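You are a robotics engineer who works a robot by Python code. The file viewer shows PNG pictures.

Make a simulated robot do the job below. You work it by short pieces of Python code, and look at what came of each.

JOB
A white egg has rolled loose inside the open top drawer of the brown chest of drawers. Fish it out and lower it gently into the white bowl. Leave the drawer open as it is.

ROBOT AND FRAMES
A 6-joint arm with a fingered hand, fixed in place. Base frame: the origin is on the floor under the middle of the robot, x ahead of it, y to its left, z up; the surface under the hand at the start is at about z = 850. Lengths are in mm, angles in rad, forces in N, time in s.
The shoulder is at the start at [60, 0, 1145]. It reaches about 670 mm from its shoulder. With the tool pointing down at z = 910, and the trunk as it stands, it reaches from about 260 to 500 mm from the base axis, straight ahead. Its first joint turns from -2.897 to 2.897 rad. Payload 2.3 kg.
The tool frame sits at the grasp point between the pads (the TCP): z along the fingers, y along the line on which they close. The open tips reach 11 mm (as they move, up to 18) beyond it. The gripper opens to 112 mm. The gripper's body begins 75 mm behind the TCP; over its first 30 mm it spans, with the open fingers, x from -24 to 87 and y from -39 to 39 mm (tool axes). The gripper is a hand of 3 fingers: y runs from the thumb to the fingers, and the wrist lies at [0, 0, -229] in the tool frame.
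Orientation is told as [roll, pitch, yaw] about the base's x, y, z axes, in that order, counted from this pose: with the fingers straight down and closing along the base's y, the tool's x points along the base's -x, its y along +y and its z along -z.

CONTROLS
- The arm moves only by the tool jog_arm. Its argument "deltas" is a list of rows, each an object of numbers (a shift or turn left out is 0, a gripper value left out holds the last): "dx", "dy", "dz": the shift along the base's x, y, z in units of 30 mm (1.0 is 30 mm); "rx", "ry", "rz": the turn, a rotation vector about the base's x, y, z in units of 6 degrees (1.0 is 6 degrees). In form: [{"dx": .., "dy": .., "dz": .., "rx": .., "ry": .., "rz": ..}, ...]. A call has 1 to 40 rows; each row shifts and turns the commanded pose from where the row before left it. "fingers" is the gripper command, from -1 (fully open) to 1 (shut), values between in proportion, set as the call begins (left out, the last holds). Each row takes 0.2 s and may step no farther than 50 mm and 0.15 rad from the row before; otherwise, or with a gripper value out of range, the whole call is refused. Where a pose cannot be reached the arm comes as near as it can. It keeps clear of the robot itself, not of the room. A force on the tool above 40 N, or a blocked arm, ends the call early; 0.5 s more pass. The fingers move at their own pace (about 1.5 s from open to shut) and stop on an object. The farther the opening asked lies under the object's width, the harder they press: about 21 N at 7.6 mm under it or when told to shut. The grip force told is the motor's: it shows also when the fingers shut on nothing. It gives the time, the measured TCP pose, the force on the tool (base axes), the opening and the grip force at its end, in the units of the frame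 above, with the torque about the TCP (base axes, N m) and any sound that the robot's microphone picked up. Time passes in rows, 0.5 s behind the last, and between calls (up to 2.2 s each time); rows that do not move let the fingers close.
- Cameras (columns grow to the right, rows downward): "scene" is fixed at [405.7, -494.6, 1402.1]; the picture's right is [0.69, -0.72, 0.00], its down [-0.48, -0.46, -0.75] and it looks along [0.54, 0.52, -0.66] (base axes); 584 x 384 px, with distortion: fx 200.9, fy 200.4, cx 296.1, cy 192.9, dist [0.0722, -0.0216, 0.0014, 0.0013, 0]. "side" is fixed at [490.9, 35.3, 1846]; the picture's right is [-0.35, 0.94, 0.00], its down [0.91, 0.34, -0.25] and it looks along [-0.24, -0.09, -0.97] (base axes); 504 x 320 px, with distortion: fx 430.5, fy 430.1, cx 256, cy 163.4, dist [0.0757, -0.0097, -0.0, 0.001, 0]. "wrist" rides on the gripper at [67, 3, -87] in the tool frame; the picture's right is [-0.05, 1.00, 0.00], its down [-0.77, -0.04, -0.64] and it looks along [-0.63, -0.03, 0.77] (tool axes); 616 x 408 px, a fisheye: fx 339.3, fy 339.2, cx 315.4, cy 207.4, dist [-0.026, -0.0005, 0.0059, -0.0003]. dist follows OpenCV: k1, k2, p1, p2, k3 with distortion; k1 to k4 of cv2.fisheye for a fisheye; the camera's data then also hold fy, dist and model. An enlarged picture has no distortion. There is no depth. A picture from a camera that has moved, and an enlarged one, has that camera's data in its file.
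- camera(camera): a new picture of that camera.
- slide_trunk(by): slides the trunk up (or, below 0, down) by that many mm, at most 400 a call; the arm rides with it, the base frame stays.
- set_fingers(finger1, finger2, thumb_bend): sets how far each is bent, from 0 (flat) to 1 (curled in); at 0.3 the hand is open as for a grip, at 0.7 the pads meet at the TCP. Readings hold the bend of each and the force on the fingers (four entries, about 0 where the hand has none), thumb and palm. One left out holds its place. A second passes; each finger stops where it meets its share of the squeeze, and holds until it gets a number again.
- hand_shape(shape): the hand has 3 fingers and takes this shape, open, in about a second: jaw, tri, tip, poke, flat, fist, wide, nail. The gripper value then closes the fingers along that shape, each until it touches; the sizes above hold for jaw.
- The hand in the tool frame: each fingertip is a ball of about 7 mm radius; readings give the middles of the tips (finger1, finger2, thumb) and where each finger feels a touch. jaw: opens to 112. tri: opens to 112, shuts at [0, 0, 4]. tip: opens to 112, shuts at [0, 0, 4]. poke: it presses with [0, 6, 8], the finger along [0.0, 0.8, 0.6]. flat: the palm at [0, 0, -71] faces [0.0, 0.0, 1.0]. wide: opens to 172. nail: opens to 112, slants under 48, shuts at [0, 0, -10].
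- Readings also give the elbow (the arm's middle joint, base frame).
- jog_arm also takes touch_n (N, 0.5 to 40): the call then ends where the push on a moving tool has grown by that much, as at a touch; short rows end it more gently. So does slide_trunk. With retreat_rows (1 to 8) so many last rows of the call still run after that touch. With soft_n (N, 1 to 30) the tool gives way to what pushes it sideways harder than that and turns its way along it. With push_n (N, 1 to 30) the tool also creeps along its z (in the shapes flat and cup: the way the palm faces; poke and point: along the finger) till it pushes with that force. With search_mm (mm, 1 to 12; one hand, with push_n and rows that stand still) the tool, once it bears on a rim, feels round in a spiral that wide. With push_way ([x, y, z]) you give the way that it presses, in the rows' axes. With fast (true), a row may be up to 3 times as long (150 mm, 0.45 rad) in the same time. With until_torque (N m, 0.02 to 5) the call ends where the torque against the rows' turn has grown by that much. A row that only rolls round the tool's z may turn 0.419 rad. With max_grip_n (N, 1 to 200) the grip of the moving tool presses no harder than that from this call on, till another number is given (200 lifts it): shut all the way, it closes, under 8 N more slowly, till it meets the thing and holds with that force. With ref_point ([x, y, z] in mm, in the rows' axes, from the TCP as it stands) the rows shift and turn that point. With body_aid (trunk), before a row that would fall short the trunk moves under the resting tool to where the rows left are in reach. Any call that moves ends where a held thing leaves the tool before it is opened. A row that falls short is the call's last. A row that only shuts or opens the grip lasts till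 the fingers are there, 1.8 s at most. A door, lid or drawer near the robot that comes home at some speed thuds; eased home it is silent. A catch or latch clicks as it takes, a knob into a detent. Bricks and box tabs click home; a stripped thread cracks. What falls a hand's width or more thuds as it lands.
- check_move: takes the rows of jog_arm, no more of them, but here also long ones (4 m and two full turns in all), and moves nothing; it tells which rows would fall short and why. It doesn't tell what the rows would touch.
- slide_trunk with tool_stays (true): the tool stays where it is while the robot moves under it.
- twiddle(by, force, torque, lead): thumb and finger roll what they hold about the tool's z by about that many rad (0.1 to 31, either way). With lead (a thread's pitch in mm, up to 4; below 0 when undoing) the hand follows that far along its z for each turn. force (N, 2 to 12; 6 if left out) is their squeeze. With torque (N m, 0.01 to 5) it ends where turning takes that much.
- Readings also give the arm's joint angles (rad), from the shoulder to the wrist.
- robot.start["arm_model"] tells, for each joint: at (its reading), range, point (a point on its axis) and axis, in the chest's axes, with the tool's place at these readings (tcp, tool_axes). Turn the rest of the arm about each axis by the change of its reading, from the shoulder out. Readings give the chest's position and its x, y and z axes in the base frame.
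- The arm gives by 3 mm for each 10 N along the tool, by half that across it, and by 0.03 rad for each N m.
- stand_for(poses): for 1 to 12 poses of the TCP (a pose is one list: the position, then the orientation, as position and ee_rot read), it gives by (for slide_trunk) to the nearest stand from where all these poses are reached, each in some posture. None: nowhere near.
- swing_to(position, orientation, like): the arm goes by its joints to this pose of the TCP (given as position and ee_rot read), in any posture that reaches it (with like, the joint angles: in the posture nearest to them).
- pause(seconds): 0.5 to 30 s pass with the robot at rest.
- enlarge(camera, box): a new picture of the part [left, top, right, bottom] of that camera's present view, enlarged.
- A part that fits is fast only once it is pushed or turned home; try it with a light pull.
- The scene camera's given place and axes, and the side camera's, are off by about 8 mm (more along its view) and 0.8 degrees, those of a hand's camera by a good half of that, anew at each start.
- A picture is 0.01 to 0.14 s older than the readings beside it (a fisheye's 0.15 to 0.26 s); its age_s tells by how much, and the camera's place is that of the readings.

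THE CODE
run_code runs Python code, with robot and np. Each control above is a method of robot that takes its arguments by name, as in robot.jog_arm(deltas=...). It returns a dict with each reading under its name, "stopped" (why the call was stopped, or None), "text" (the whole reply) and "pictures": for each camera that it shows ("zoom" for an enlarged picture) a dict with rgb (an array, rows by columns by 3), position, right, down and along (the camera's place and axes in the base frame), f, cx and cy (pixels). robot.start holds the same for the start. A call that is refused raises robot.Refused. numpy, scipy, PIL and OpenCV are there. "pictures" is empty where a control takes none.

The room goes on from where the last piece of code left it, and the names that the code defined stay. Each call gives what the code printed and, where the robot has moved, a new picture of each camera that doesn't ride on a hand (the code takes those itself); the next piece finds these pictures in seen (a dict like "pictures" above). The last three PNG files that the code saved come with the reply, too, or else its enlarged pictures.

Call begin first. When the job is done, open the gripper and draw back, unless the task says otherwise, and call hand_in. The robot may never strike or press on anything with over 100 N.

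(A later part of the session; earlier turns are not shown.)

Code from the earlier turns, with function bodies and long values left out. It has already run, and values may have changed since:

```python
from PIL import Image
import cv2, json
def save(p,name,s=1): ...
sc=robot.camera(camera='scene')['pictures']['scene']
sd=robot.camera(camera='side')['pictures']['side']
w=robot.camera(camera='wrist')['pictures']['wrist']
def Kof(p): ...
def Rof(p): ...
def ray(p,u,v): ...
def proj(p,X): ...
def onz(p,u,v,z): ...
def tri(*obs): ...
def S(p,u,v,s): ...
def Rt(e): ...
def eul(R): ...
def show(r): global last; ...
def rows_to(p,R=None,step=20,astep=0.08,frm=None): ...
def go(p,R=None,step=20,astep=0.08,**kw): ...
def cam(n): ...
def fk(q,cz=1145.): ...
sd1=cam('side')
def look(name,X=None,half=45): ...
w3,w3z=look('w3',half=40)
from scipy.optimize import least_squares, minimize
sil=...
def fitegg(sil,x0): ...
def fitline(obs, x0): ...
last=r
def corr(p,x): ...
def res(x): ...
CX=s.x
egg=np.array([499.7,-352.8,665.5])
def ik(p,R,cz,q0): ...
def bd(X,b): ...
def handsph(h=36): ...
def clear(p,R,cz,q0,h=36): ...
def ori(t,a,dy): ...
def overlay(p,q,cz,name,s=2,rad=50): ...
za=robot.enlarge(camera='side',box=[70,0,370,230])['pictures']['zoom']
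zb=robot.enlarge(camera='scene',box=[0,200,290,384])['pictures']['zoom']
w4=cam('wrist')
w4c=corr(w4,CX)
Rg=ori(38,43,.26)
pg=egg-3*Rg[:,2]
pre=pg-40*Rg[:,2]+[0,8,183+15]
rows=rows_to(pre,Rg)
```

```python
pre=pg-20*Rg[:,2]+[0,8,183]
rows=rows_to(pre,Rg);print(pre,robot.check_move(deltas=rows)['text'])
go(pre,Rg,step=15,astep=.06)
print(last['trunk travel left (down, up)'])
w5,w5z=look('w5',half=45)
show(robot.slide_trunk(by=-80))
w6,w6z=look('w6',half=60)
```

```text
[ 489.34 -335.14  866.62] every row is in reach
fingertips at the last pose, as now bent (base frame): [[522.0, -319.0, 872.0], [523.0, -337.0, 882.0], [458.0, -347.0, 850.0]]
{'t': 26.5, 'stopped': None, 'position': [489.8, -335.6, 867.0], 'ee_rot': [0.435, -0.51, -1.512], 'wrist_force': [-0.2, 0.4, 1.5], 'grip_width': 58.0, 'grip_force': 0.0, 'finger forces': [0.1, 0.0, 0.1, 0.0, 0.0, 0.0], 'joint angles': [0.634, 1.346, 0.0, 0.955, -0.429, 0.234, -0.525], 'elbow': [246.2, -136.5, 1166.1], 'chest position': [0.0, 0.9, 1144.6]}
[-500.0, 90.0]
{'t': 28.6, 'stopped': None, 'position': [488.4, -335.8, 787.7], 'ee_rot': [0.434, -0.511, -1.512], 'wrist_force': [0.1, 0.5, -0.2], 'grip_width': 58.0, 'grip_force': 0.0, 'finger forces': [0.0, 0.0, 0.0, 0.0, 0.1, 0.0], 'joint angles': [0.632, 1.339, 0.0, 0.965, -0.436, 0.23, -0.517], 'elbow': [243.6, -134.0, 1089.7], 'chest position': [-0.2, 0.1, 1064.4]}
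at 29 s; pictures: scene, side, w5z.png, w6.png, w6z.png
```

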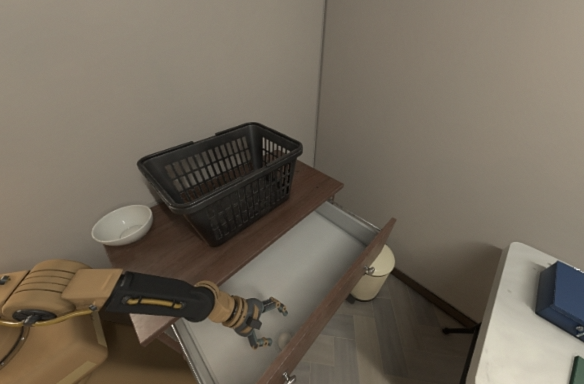

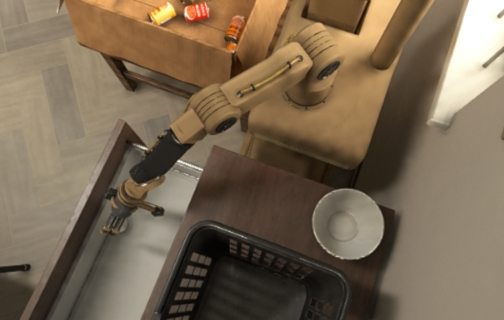

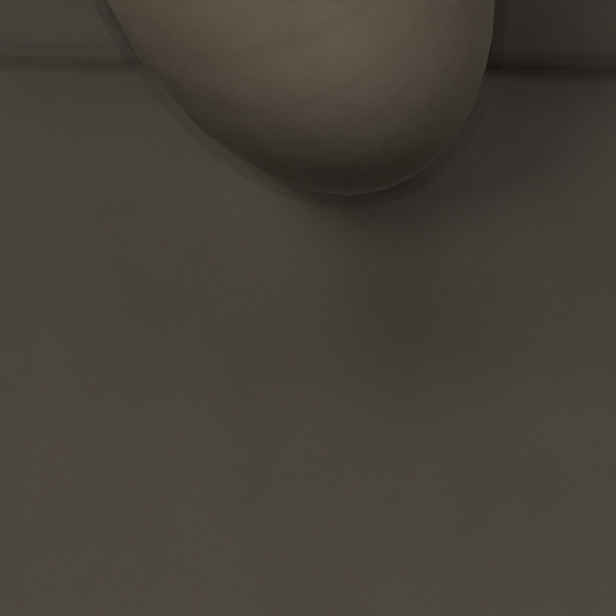

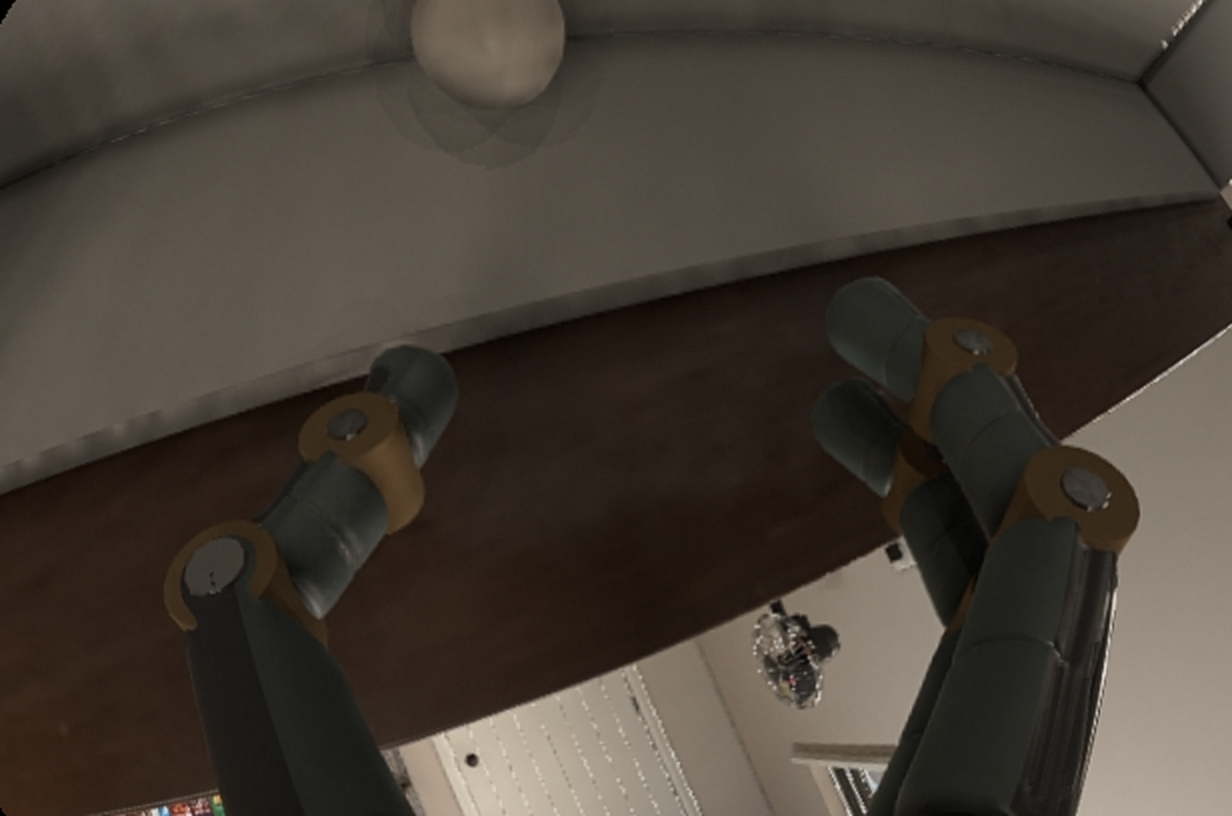

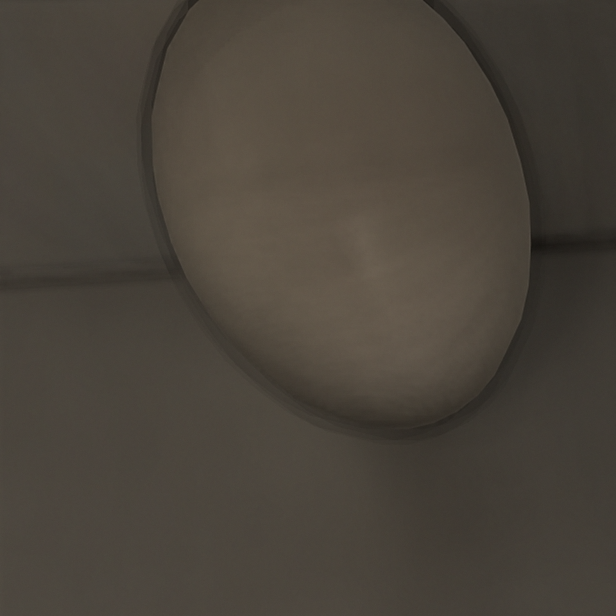

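```python
show(robot.slide_trunk(by=-55,touch_n=4))
last=robot.pause(seconds=.5)
w7,w7z=look('w7',half=70)
def draw_egg(p,c,a=28.4,b=20.9,ax=(0,0,1),s=2,name='o.png',lines=True):
    im=cv2.resize(np.array(p['rgb']).astype('uint8'),None,fx=s,fy=s,interpolation=cv2.INTER_CUBIC)
    im=np.clip(im.astype(float)*1.6,0,255).astype('uint8')
    ax=np.array(ax,float);Mi=np.eye(3)*b+np.outer(ax,ax)*(a-b)
    v=np.random.RandomState(0).randn(6000,3);v/=np.linalg.norm(v,axis=1)[:,None]
    uv=(proj(p,c+v@Mi)+.5)*s-.5;h=cv2.convexHull(uv.astype('float32'))
    cv2.polylines(im,[h.round().astype('int32')],True,(255,0,0),1)
    if lines:
        for y,z in [(-376,638),(-376,745),(-392,745)]:
            uv=(proj(p,[[x,y,z] for x in range(330,900,10)])+.5)*s-.5
            cv2.polylines(im,[uv.round().astype('int32')],False,(0,255,0),1)
    Image.fromarray(im).save(name)
draw_egg(corr(w7,CX),egg)
```

```text
{'t': 33.1, 'stopped': None, 'position': [490.0, -335.4, 733.1], 'ee_rot': [0.432, -0.511, -1.512], 'wrist_force': [0.2, 0.5, -0.2], 'grip_width': 58.0, 'grip_force': 0.0, 'finger forces': [0.0, 0.0, 0.0, 0.1, 0.0, 0.1], 'joint angles': [0.632, 1.344, 0.0, 0.96, -0.435, 0.232, -0.518], 'elbow': [246.0, -137.9, 1033.5], 'chest position': [-0.5, 0.2, 1011.5]}
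at 34 s; pictures: scene, side, w7.png, w7z.png, o.png
```

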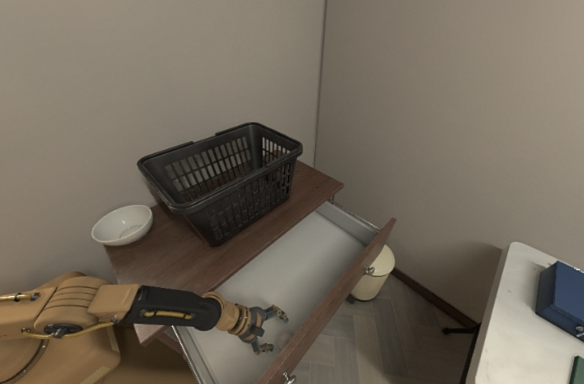

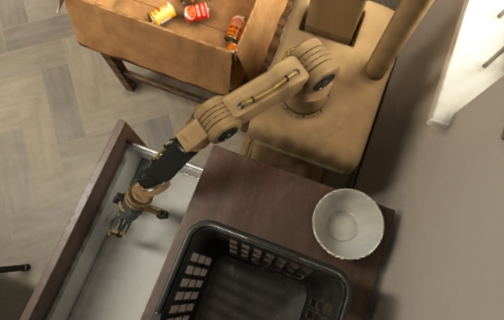

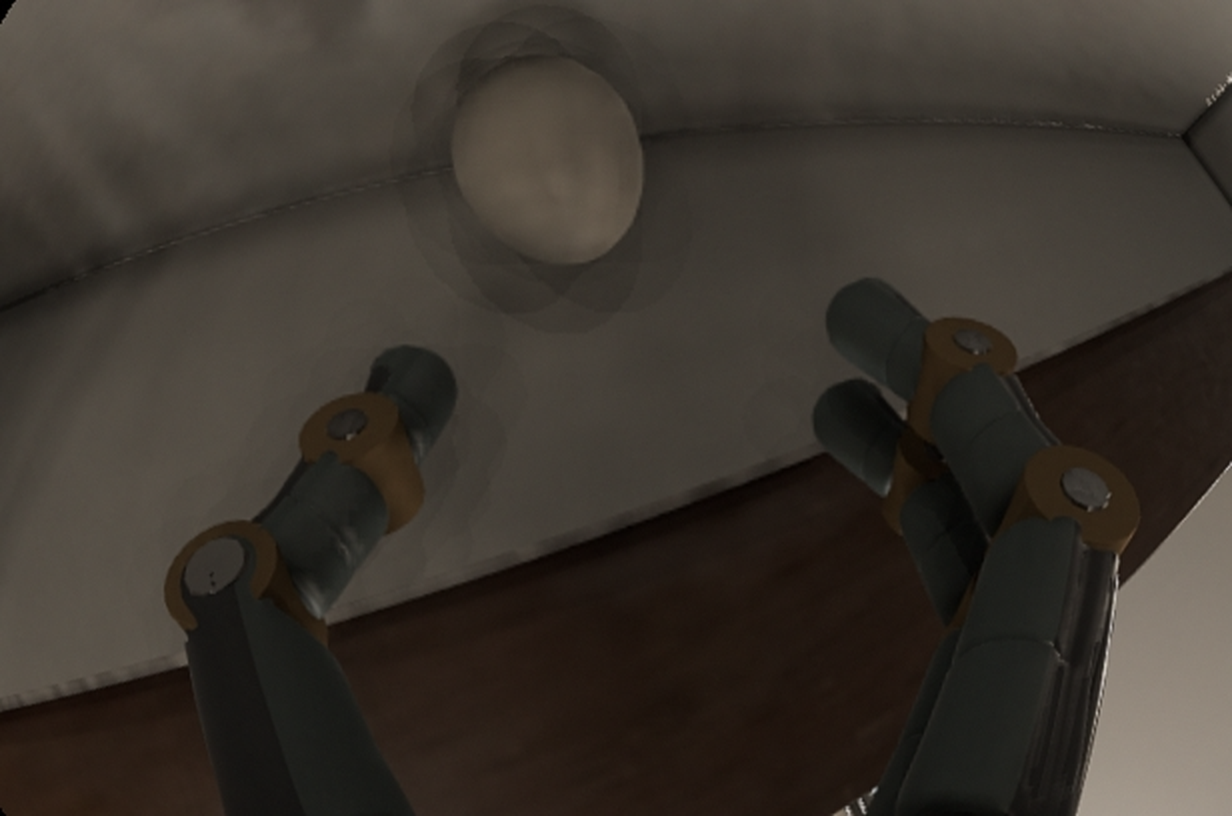

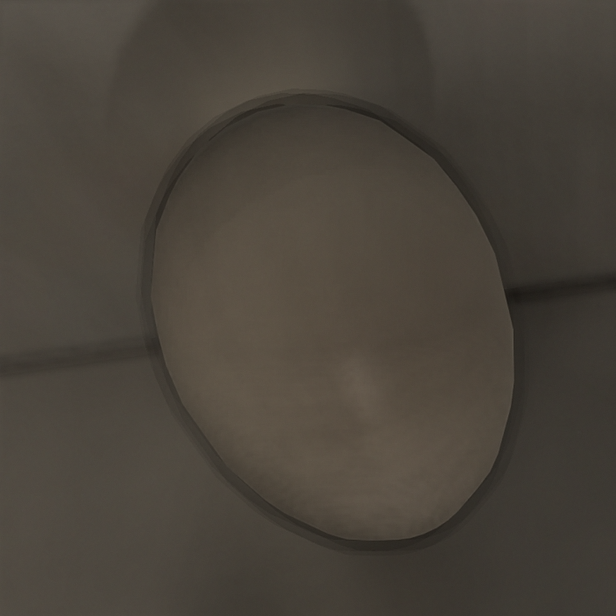

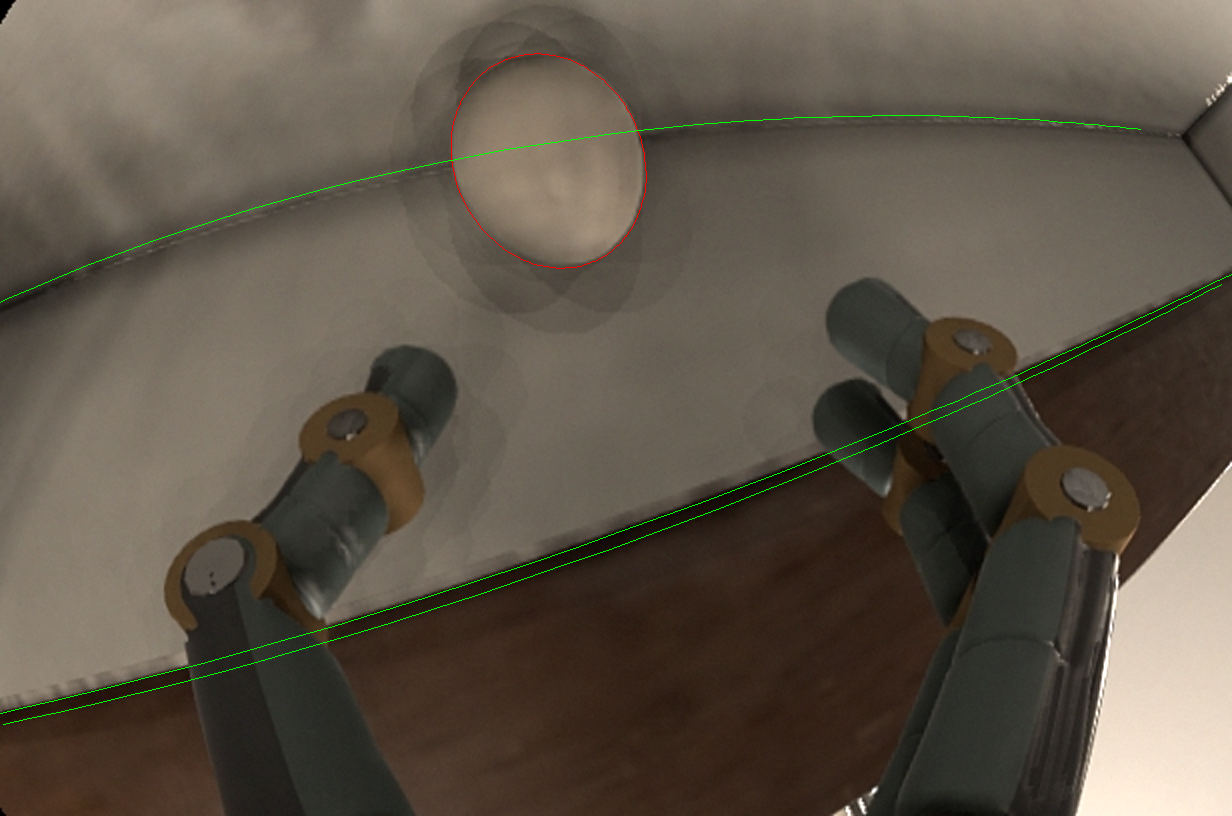

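```python
sil2=sil+[(w7z,[(152,290),(158,222),(195,150),(250,113),(310,103),(375,118),(435,158),(480,222),(505,290),(514,350),(497,455),(462,510),(415,537),(350,539),(280,510),(210,445),(170,375)]),
(w6z,[(153,120),(162,50),(185,8),(445,18),(490,75),(520,150),(530,230),(520,320),(490,382),(450,416),(395,429),(320,410),(245,358),(190,285),(160,205)])]
x,c,ax=fitegg([(corr(p,CX),q) for p,q in sil2],list(egg)+[28,21,0.1,0]);print(x,c,ax)
pg=egg-2*Rg[:,2]+1.5*Rg[:,0];print(pg)
tgt=pg+[-2,0,last['chest position'][2]-962]
rows=rows_to(tgt,Rg,step=4);print(robot.check_move(deltas=rows)['text'])
show(robot.jog_arm(deltas=rows,touch_n=4))
show(robot.slide_trunk(by=-22,touch_n=3))
last=robot.pause(seconds=.6);print(last['position'],last['ee_rot'])
w8=cam('wrist');draw_egg(corr(w8,CX),egg)
za=robot.enlarge(camera='side',box=[80,90,260,260])['pictures']['zoom'];save(za,'a.png',2)
zb=robot.enlarge(camera='scene',box=[90,260,320,384])['pictures']['zoom'];save(zb,'b.png',2)
```

```text
[ 500.41 -353.08  664.66   28.77   20.86   -0.03   -0.95    0.46    0.08   -0.08    0.84   -0.7     1.     -0.04    0.26   -0.75   -0.21    0.76    0.45
   -1.05   -0.41   -0.62] 1.3941046735319713 [-0.01  0.02  1.  ]
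[ 498.73 -350.66  666.34]
every row is in reach
fingertips at the last pose, as now bent (base frame): [[529.0, -334.0, 721.0], [530.0, -351.0, 731.0], [465.0, -362.0, 699.0]]
{'t': 35.8, 'stopped': None, 'position': [497.2, -350.4, 715.6], 'ee_rot': [0.439, -0.515, -1.517], 'wrist_force': [-0.2, -0.5, 0.4], 'grip_width': 58.0, 'grip_force': 0.0, 'finger forces': [0.1, 0.0, 0.0, 0.0, 0.1, 0.1], 'joint angles': [0.651, 1.513, 0.0, 0.675, -0.302, 0.344, -0.724], 'elbow': [240.8, -138.0, 995.2], 'chest position': [-0.4, 0.1, 1011.6]}
{'t': 37.8, 'stopped': None, 'position': [496.5, -348.8, 694.3], 'ee_rot': [0.441, -0.516, -1.516], 'wrist_force': [0.5, 0.1, 0.4], 'grip_width': 58.0, 'grip_force': 0.1, 'finger forces': [0.0, 0.1, 0.1, 0.0, 0.0, 0.0], 'joint angles': [0.651, 1.515, 0.0, 0.677, -0.304, 0.339, -0.721], 'elbow': [241.5, -140.6, 972.4], 'chest position': [0.0, -0.9, 989.3]}
[496.5, -348.7, 694.3] [0.441, -0.515, -1.516]
at 38 s; pictures: scene, side, o.png, a.png, b.png
```

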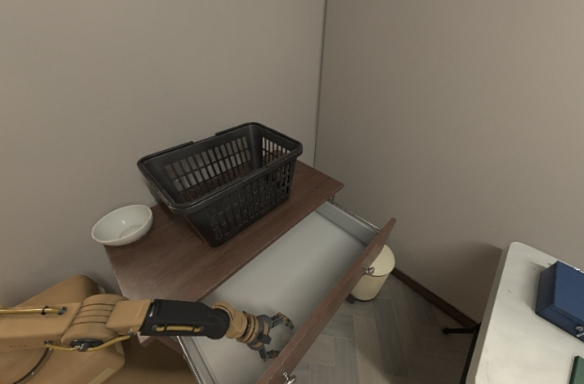

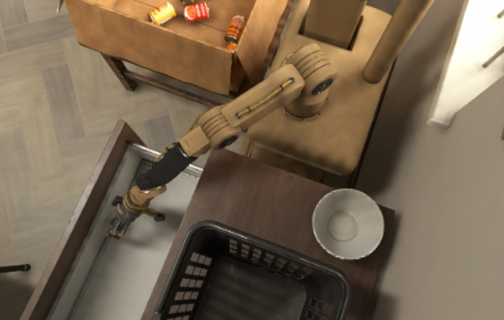

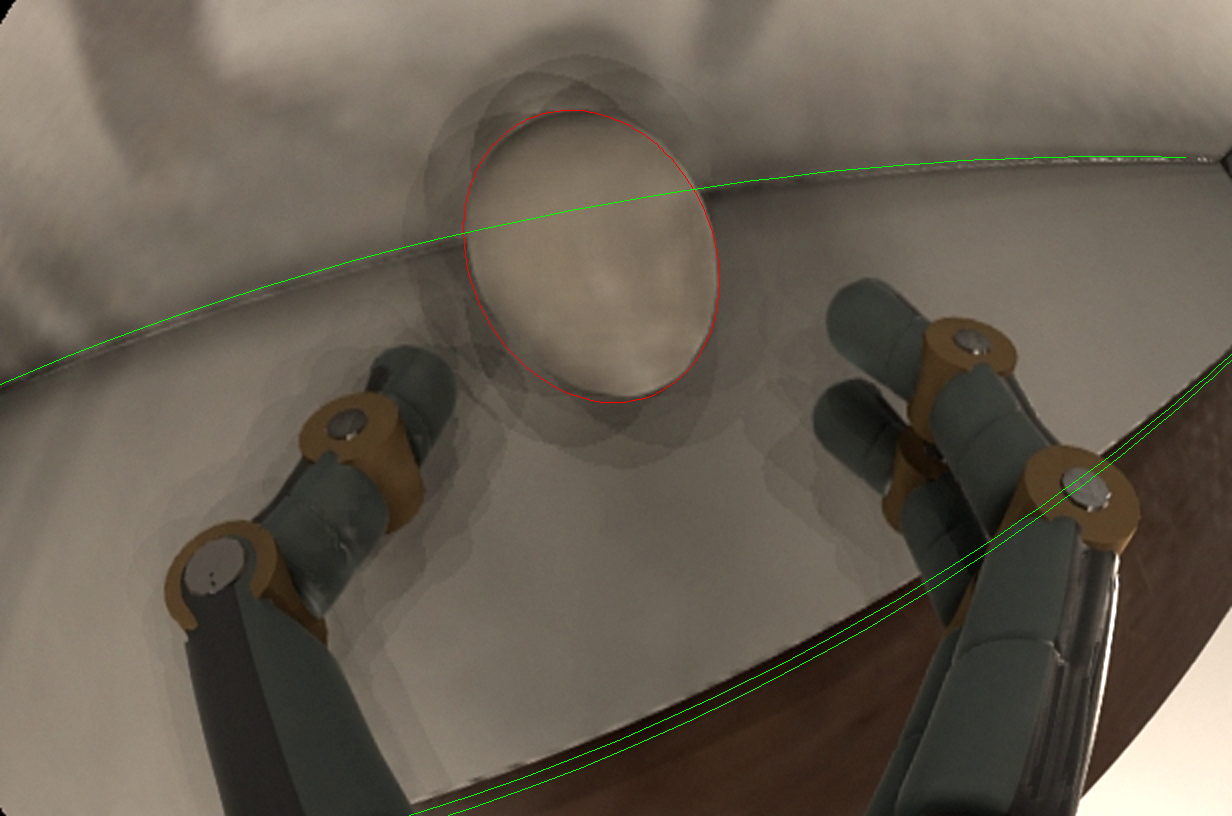

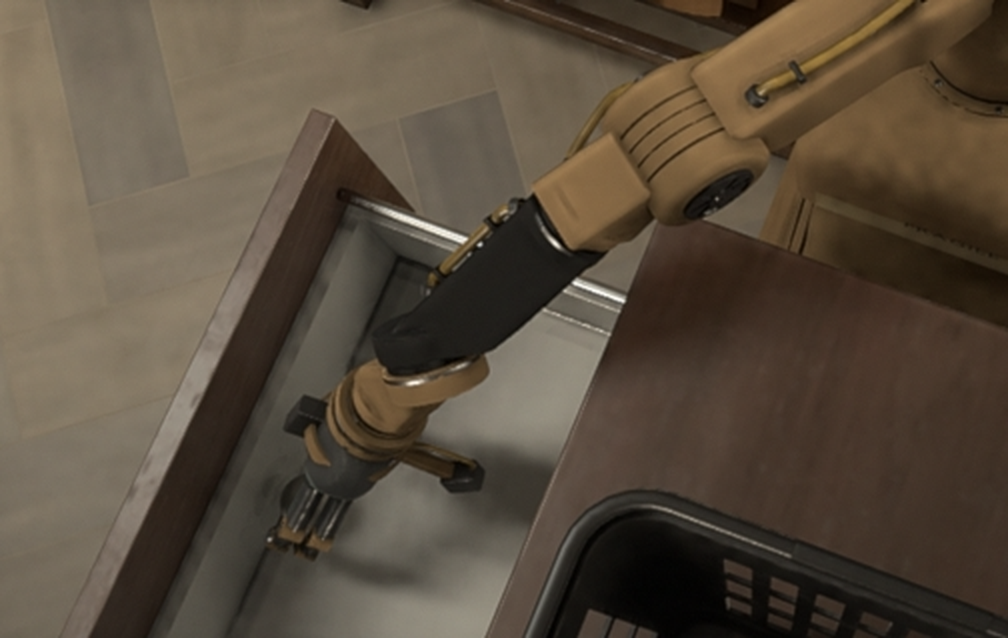

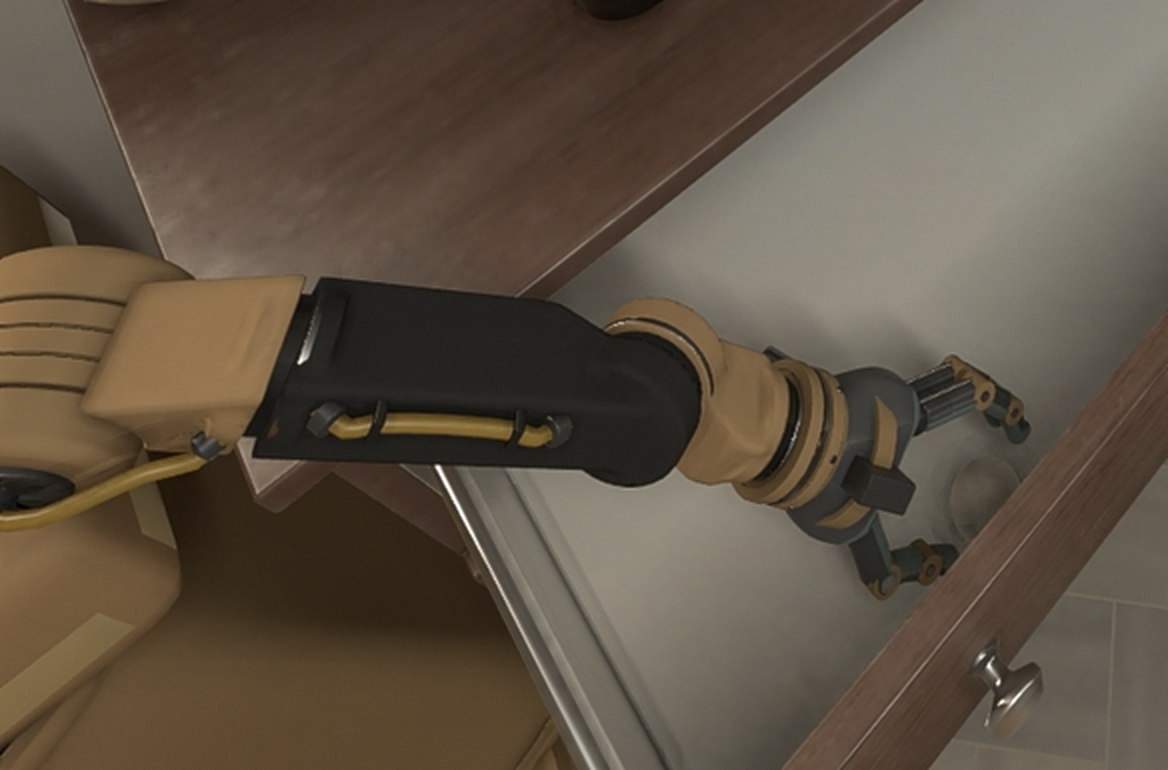

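```python
egg=np.array([500.0,-352.8,664.8])
show(robot.slide_trunk(by=-16,touch_n=2.5))
if last['stopped'] is None:
    show(robot.slide_trunk(by=-11,touch_n=2.5))
last=robot.pause(seconds=.6);print(last['position'],last['ee_rot'],last['wrist_force'],last['finger forces'])
w9=cam('wrist');draw_egg(corr(w9,CX),egg)
print('egg in tool',Rt(last['ee_rot']).T@(egg-last['position']))
zb=robot.enlarge(camera='scene',box=[220,300,320,384])['pictures']['zoom'];save(zb,'b.png',2)
```

```text
{'t': 39.9, 'stopped': None, 'position': [496.9, -350.9, 677.9], 'ee_rot': [0.441, -0.515, -1.516], 'wrist_force': [0.6, -0.5, 0.0], 'grip_width': 58.0, 'grip_force': 0.2, 'finger forces': [0.0, 0.0, 0.1, 0.0, 0.1, 0.1], 'joint angles': [0.651, 1.522, 0.0, 0.663, -0.3, 0.349, -0.73], 'elbow': [242.0, -137.9, 955.3], 'chest position': [-0.3, 0.9, 973.1]}
{'t': 41.2, 'stopped': None, 'position': [497.2, -350.6, 666.2], 'ee_rot': [0.439, -0.514, -1.516], 'wrist_force': [0.5, 0.1, 0.5], 'grip_width': 58.0, 'grip_force': 0.0, 'finger forces': [0.0, 0.1, 0.1, 0.0, 0.0, 0.1], 'joint angles': [0.651, 1.508, 0.0, 0.682, -0.304, 0.342, -0.724], 'elbow': [241.5, -138.6, 944.2], 'chest position': [-0.5, 0.6, 960.0]}
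[497.2, -350.7, 666.3] [0.442, -0.517, -1.516] [0.1, 0.6, 0.0] [0.1, 0.0, 0.0, 0.1, 0.0, 0.1]
egg in tool [-1.21  1.39  3.33]
at 42 s; pictures: scene, side, o.png, b.png
```

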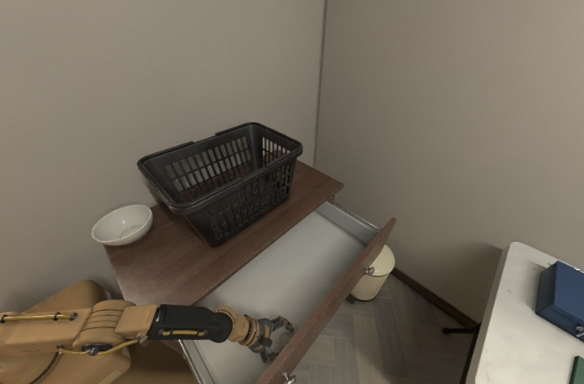

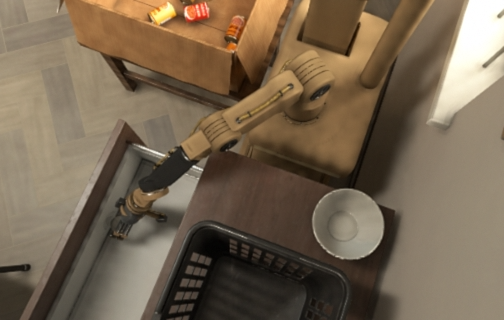

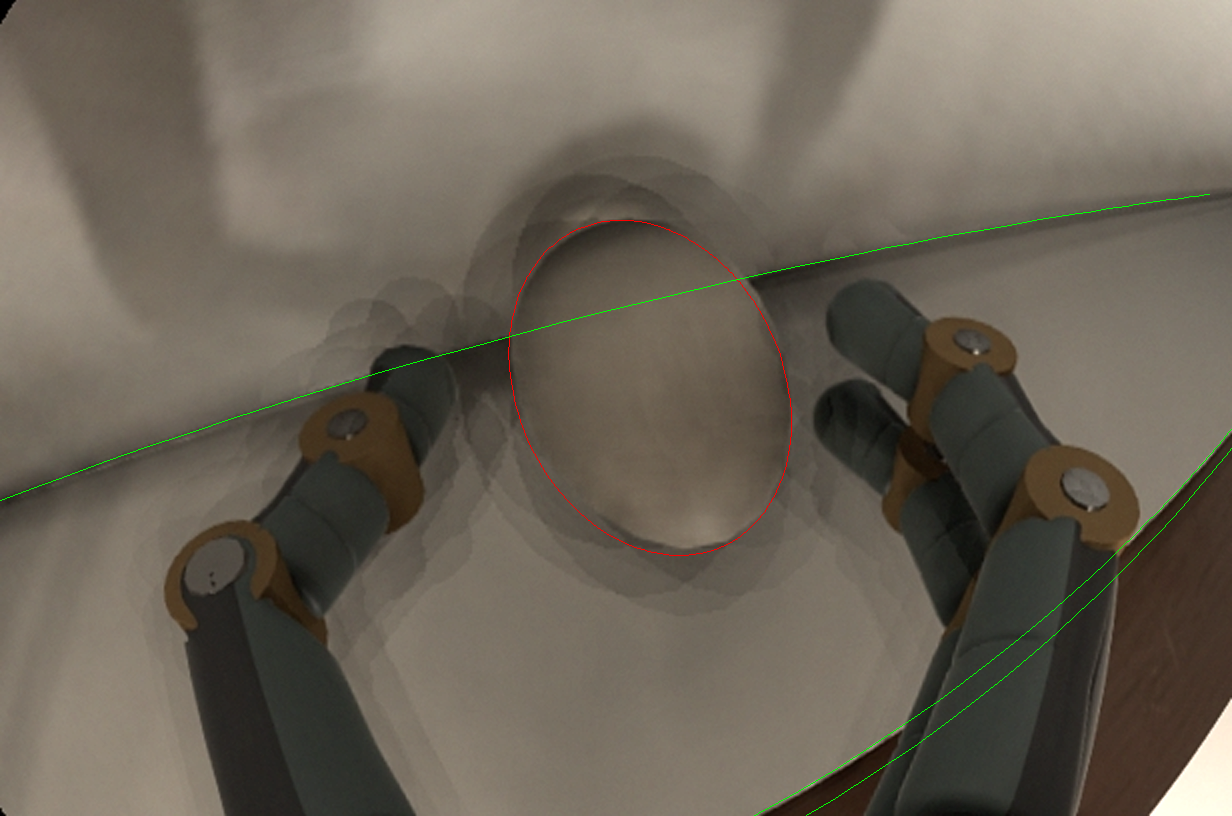

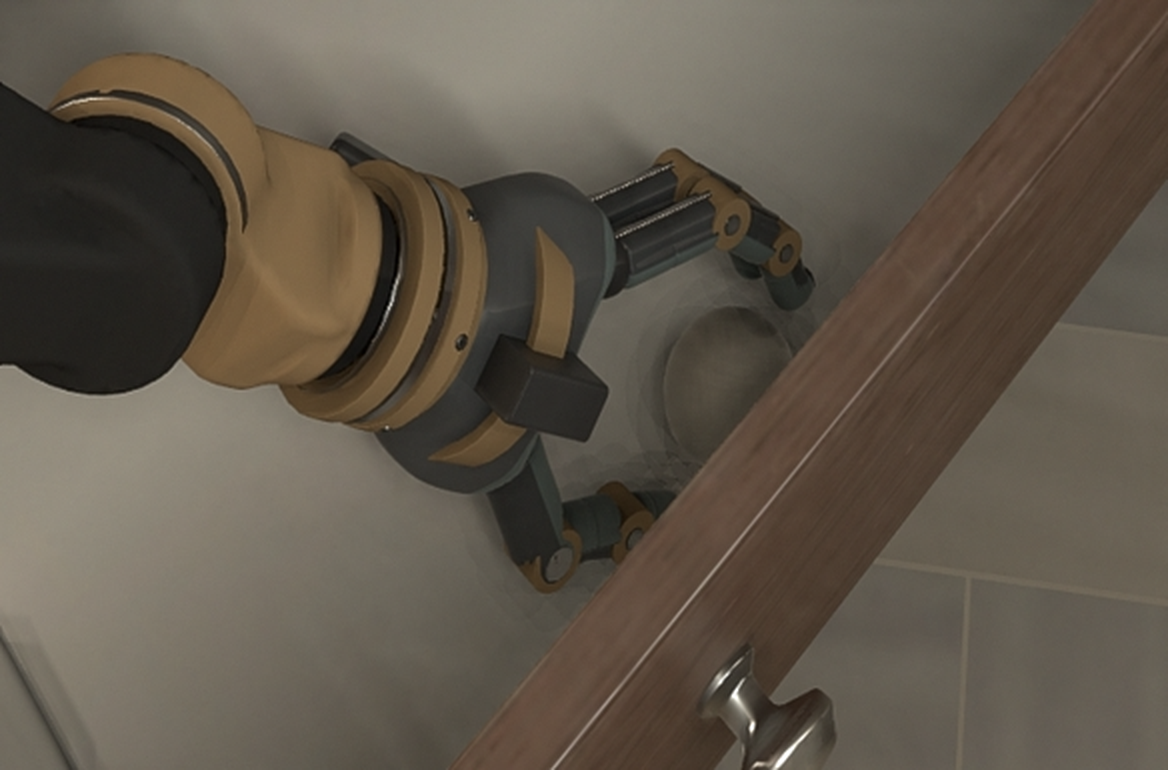

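```python
show(robot.jog_arm(deltas=[dict(dx=1.8/30,dy=-0.5/30,dz=-0.6/30),{}],touch_n=2.5))
r=show(robot.jog_arm(deltas=[{}]*12,fingers=1,max_grip_n=5))
last=robot.pause(seconds=.8);print(last['text'])
w10=cam('wrist');draw_egg(corr(w10,CX),egg)
zb=robot.enlarge(camera='scene',box=[220,300,320,384])['pictures']['zoom'];save(zb,'b.png',2)
```

```text
{'t': 43.0, 'stopped': None, 'position': [496.7, -351.4, 666.0], 'ee_rot': [0.442, -0.517, -1.516], 'wrist_force': [0.5, -0.1, 0.3], 'grip_width': 58.0, 'grip_force': 0.0, 'finger forces': [0.0, 0.0, 0.0, 0.0, 0.1, 0.0], 'joint angles': [0.651, 1.518, 0.0, 0.663, -0.3, 0.351, -0.731], 'elbow': [243.7, -140.0, 941.6], 'chest position': [-0.6, 0.6, 960.1]}
{'t': 46.6, 'stopped': None, 'position': [496.7, -351.1, 666.0], 'ee_rot': [0.442, -0.517, -1.516], 'wrist_force': [0.1, 0.5, 0.5], 'grip_width': 36.1, 'grip_force': 5.0, 'finger forces': [2.1, 2.3, 0.0, 0.0, 4.6, 0.0], 'joint angles': [0.651, 1.515, 0.0, 0.668, -0.302, 0.349, -0.73], 'elbow': [244.0, -141.1, 943.6], 'chest position': [-0.5, 0.6, 960.1]}
  ! touch: [[8.1, 20.2, 4.1], [-8.2, 21.3, 3.9], [-0.1, -21.1, 4.4]]
t: 47.4
position: [496.7, -351.1, 666.0]
ee_rot: [0.442, -0.517, -1.516]
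wrist_force: [-0.1, -0.1, -0.6]
mean force: [-0.15, 0.22, 0.2]
moment: [0.01, 0.04, 0.02]
grip_width: 36.1
grip_force: 5.2
shape: jaw
bend: [0.58, 0.56, 0.57]
finger forces: [2.3, 2.4, 0.1, 0.0, 4.6, 0.1]
fingertips: [[9.9, 24.3, 4.3], [-9.5, 25.8, 4.5], [0.5, -26.4, 4.3]]
touch: [[7.3, 20.2, 4.1], [-8.2, 21.6, 3.6], [0.3, -21.4, 5.4]]
joint angles: [0.651, 1.515, 0.0, 0.668, -0.302, 0.349, -0.73]
elbow: [244.0, -141.1, 943.6]
trunk travel left (down, up): [-316.0, 274.0]
chest position: [-0.5, 0.6, 960.1]
chest axes: [[1.0, 0.0, 0.0001], [0.0, 1.0, -0.0002], [-0.0001, 0.0002, 1.0]]
at 47 s; pictures: scene, side, o.png, b.png
```

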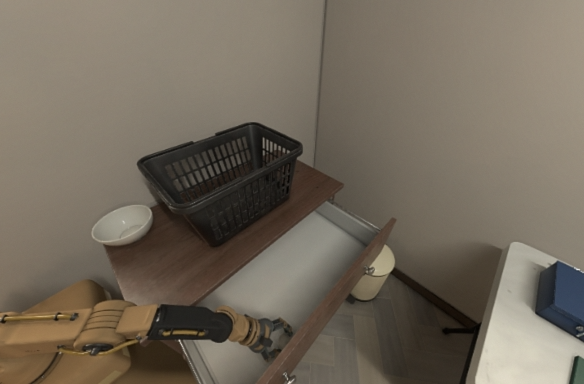

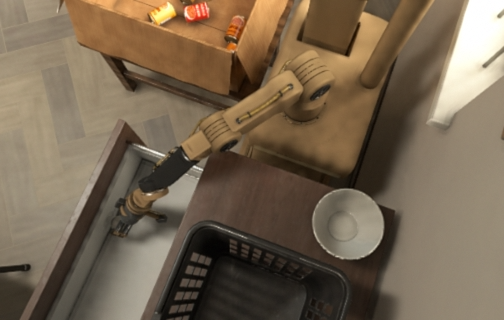

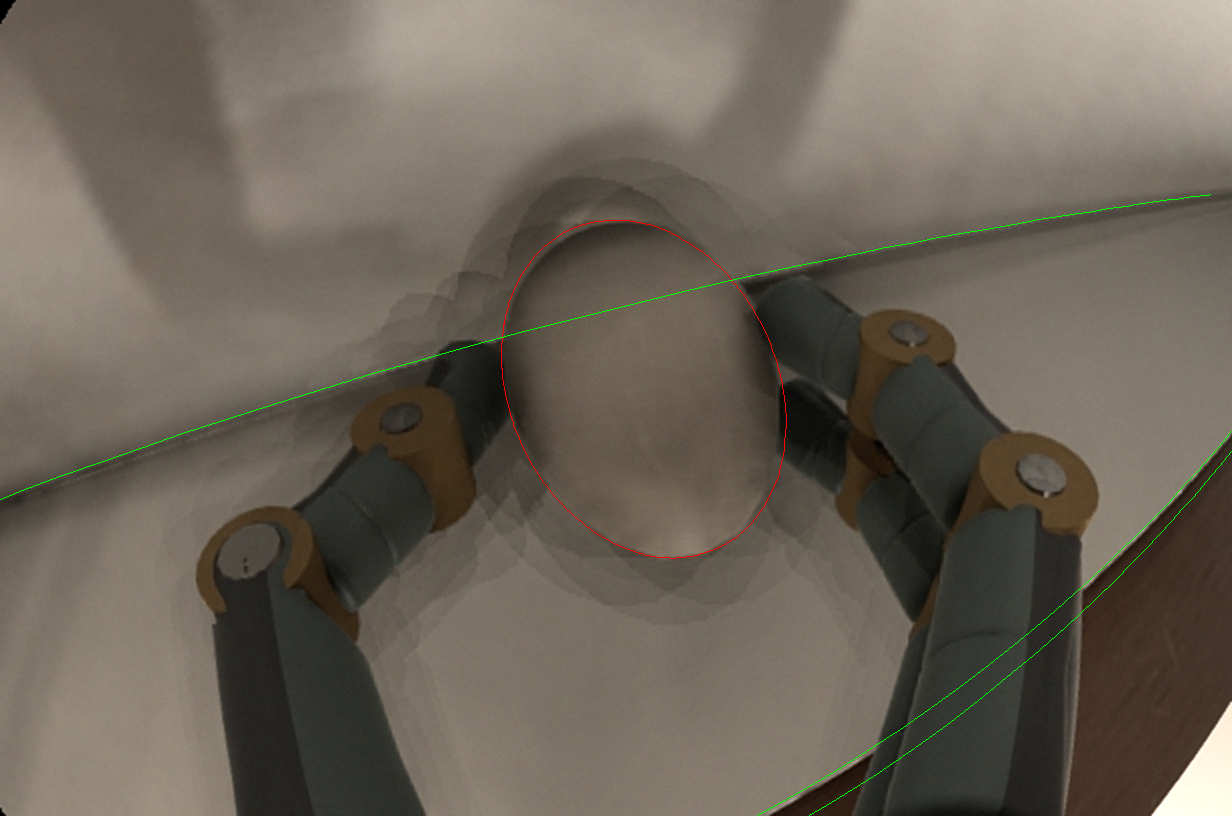

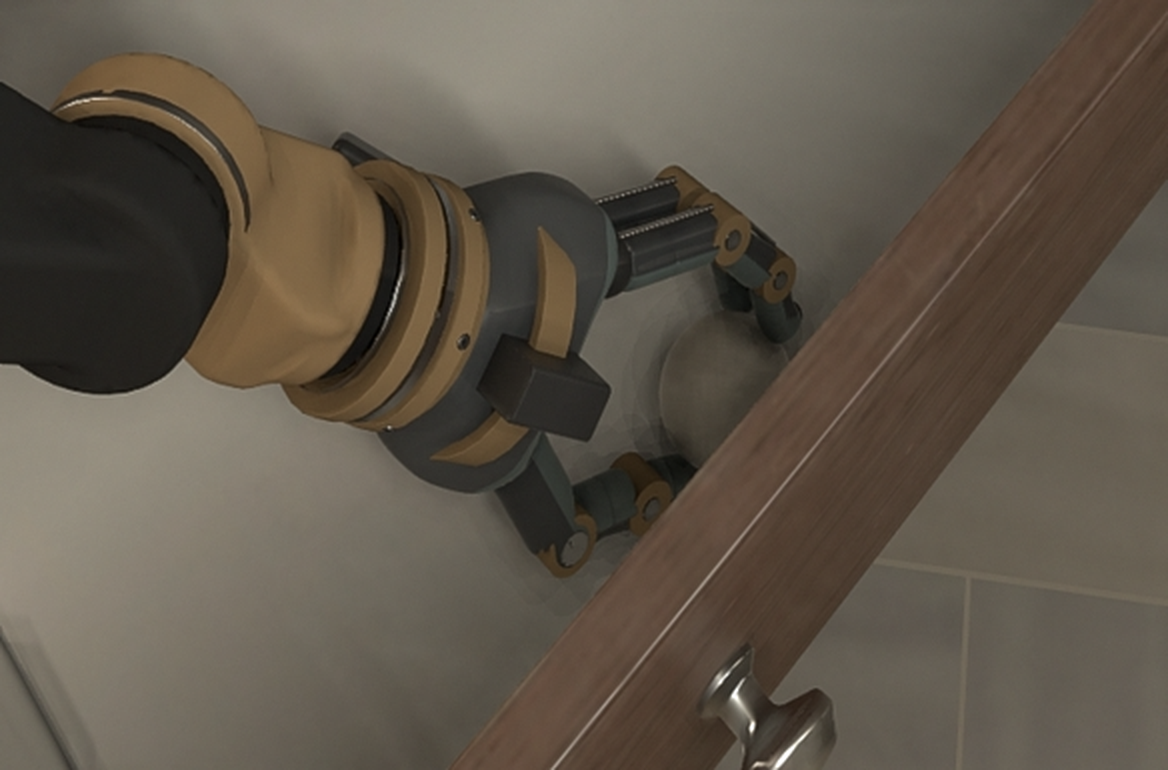

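```python
show(robot.jog_arm(deltas=[dict(dx=-0.8/30,dy=1.2/30,dz=2/30)]*6))
last=robot.pause(seconds=1.5);print(last['text'])
eggT=np.array([-1.0,0.5,2.5])
axT=Rt([0.442,-0.517,-1.516]).T@np.array([0,0,1.])
def draw_held(name='o.png'):
    p=cam('wrist');R=Rt(last['ee_rot']);draw_egg(corr(p,CX),np.array(last['position'])+R@eggT,ax=R@axT,name=name,lines=False);return p
w11=draw_held()
```

```text
{'t': 48.9, 'stopped': None, 'position': [493.0, -343.3, 676.6], 'ee_rot': [0.442, -0.517, -1.515], 'wrist_force': [-1.0, 0.0, -0.6], 'grip_width': 36.1, 'grip_force': 5.3, 'finger forces': [2.2, 2.5, 0.0, 0.0, 4.6, 0.0], 'joint angles': [0.644, 1.4, 0.0, 0.864, -0.372, 0.26, -0.606], 'elbow': [245.2, -137.8, 967.6], 'chest position': [-0.6, 0.6, 960.1]}
  ! touch: [[8.3, 20.0, 4.6], [-8.5, 21.2, 3.9], [-0.3, -20.9, 5.7]]
t: 50.4
position: [493.3, -342.3, 678.8]
ee_rot: [0.441, -0.517, -1.517]
wrist_force: [0.3, -1.3, -0.3]
mean force: [0.06, -0.02, -0.61]
moment: [-0.02, -0.01, -0.01]
grip_width: 36.1
grip_force: 4.7
shape: jaw
bend: [0.58, 0.56, 0.57]
finger forces: [2.2, 2.3, 0.0, 0.0, 4.5, 0.0]
fingertips: [[9.9, 24.3, 4.3], [-9.5, 25.8, 4.5], [0.5, -26.4, 4.3]]
touch: [[7.8, 19.8, 3.6], [-8.5, 21.0, 4.1], [-0.2, -20.5, 5.5]]
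joint angles: [0.642, 1.396, 0.0, 0.867, -0.372, 0.26, -0.604]
elbow: [244.1, -139.3, 968.9]
trunk travel left (down, up): [-316.0, 274.0]
chest position: [-0.5, 0.6, 960.1]
chest axes: [[1.0, 0.0, 0.0001], [0.0, 1.0, -0.0002], [-0.0001, 0.0002, 1.0]]
at 50 s; pictures: scene, side, o.png
```

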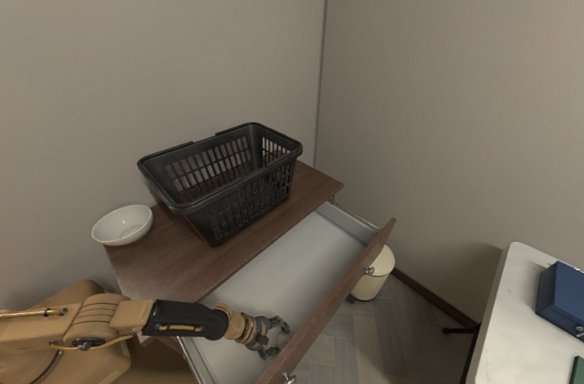

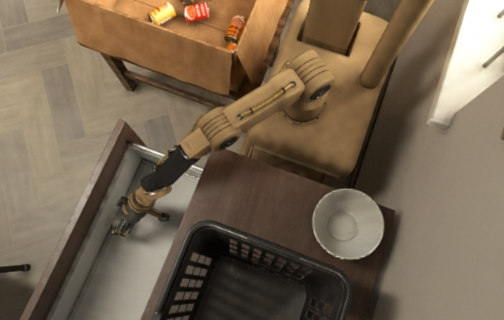

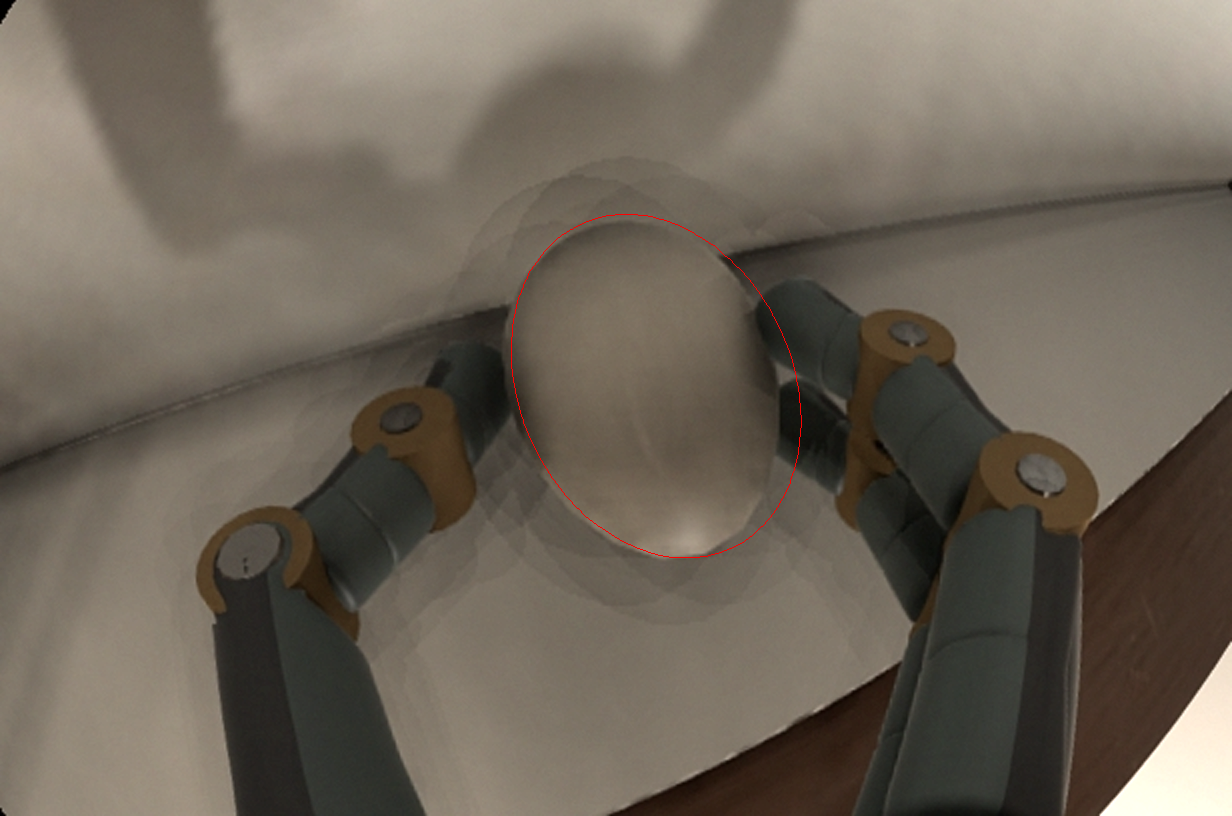

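```python
show(robot.slide_trunk(by=60,touch_n=6))
if last['stopped'] is None: show(robot.slide_trunk(by=125,touch_n=6))
eggT=np.array([-1.0,-1.2,3.5])
last=robot.pause(seconds=.6)
w12=draw_held()
wc=corr(w,CX)
for z in (1060,1080,1100):
    print('basket rim',z,[onz(*S(sd,u,v,3),z).round() for u,v in [(640,662),(1020,815),(550,720)]],[onz(*S(wc,u,v,2),z).round() for u,v in [(400,622),(900,612)]])
rim_w=[(765,150),(790,60),(850,8),(1020,35),(1059,140),(1035,220),(980,272),(915,293),(840,277),(785,220)]
rim_s=[(937,665),(960,600),(1030,565),(1110,590),(1152,670),(1125,745),(1055,778),(975,748)]
for z in (895,905,915):
    for p,pts,s in ((wc,rim_w,2),(sd,rim_s,3)):
        P=np.array([onz(*S(p,u,v,s),z) for u,v in pts])[:,:2]
        f=least_squares(lambda x:np.linalg.norm(P-x[:2],axis=1)-x[2],[326,184,80]);print(z,f.x,f.cost)
print(onz(*S(wc,883,117,2),858),onz(*S(wc,824,117,2),858))
```

```text
{'t': 54.7, 'stopped': None, 'position': [492.4, -343.1, 738.2], 'ee_rot': [0.441, -0.517, -1.517], 'wrist_force': [-0.3, -0.1, -0.4], 'grip_width': 36.1, 'grip_force': 4.9, 'finger forces': [2.2, 2.4, 0.0, 0.0, 4.5, 0.0], 'joint angles': [0.642, 1.396, 0.0, 0.869, -0.375, 0.258, -0.6], 'elbow': [244.3, -135.8, 1029.0], 'chest position': [0.4, -0.4, 1019.7]}
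  ! touch: [[7.3, 19.8, 3.3], [-8.3, 20.4, 3.6], [-0.1, -20.6, 4.7]]
{'t': 63.1, 'stopped': None, 'position': [491.7, -343.5, 862.9], 'ee_rot': [0.441, -0.515, -1.516], 'wrist_force': [-0.4, -0.4, -0.2], 'grip_width': 36.1, 'grip_force': 5.6, 'finger forces': [2.2, 2.4, 0.0, 0.0, 4.6, 0.0], 'joint angles': [0.644, 1.403, 0.0, 0.862, -0.37, 0.258, -0.606], 'elbow': [241.2, -139.8, 1154.6], 'chest position': [-1.2, 0.4, 1146.3]}
  ! touch: [[8.0, 19.4, 4.5], [-7.9, 20.8, 3.5], [-0.2, -20.4, 4.7]]
basket rim 1060 [array([ 427.,  -72., 1060.]), array([ 431.,  170., 1060.]), array([ 478., -110., 1060.])] [array([ 464.,  -49., 1060.]), array([ 466.,  153., 1060.])]
basket rim 1080 [array([ 429.,  -70., 1080.]), array([ 433.,  166., 1080.]), array([ 479., -106., 1080.])] [array([ 433.,  -34., 1080.]), array([ 435.,  139., 1080.])]
basket rim 1100 [array([ 431.,  -67., 1100.]), array([ 434.,  163., 1100.]), array([ 479., -102., 1100.])] [array([ 401.,  -19., 1100.]), array([ 403.,  126., 1100.])]
895 [335.65 193.56  80.91] 1.0437904723513982
895 [313.59 183.04  77.67] 0.469700160618337
905 [332.6  189.16  78.27] 0.9767333806181953
905 [315.45 181.49  76.85] 0.45987406905175787
915 [329.55 184.76  75.62] 0.9119023910057976
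915 [317.32 179.94  76.04] 0.450151847374915
[328.78 183.23 858.  ] [330.54 150.36 858.  ]
at 64 s; pictures: scene, side, o.png
```

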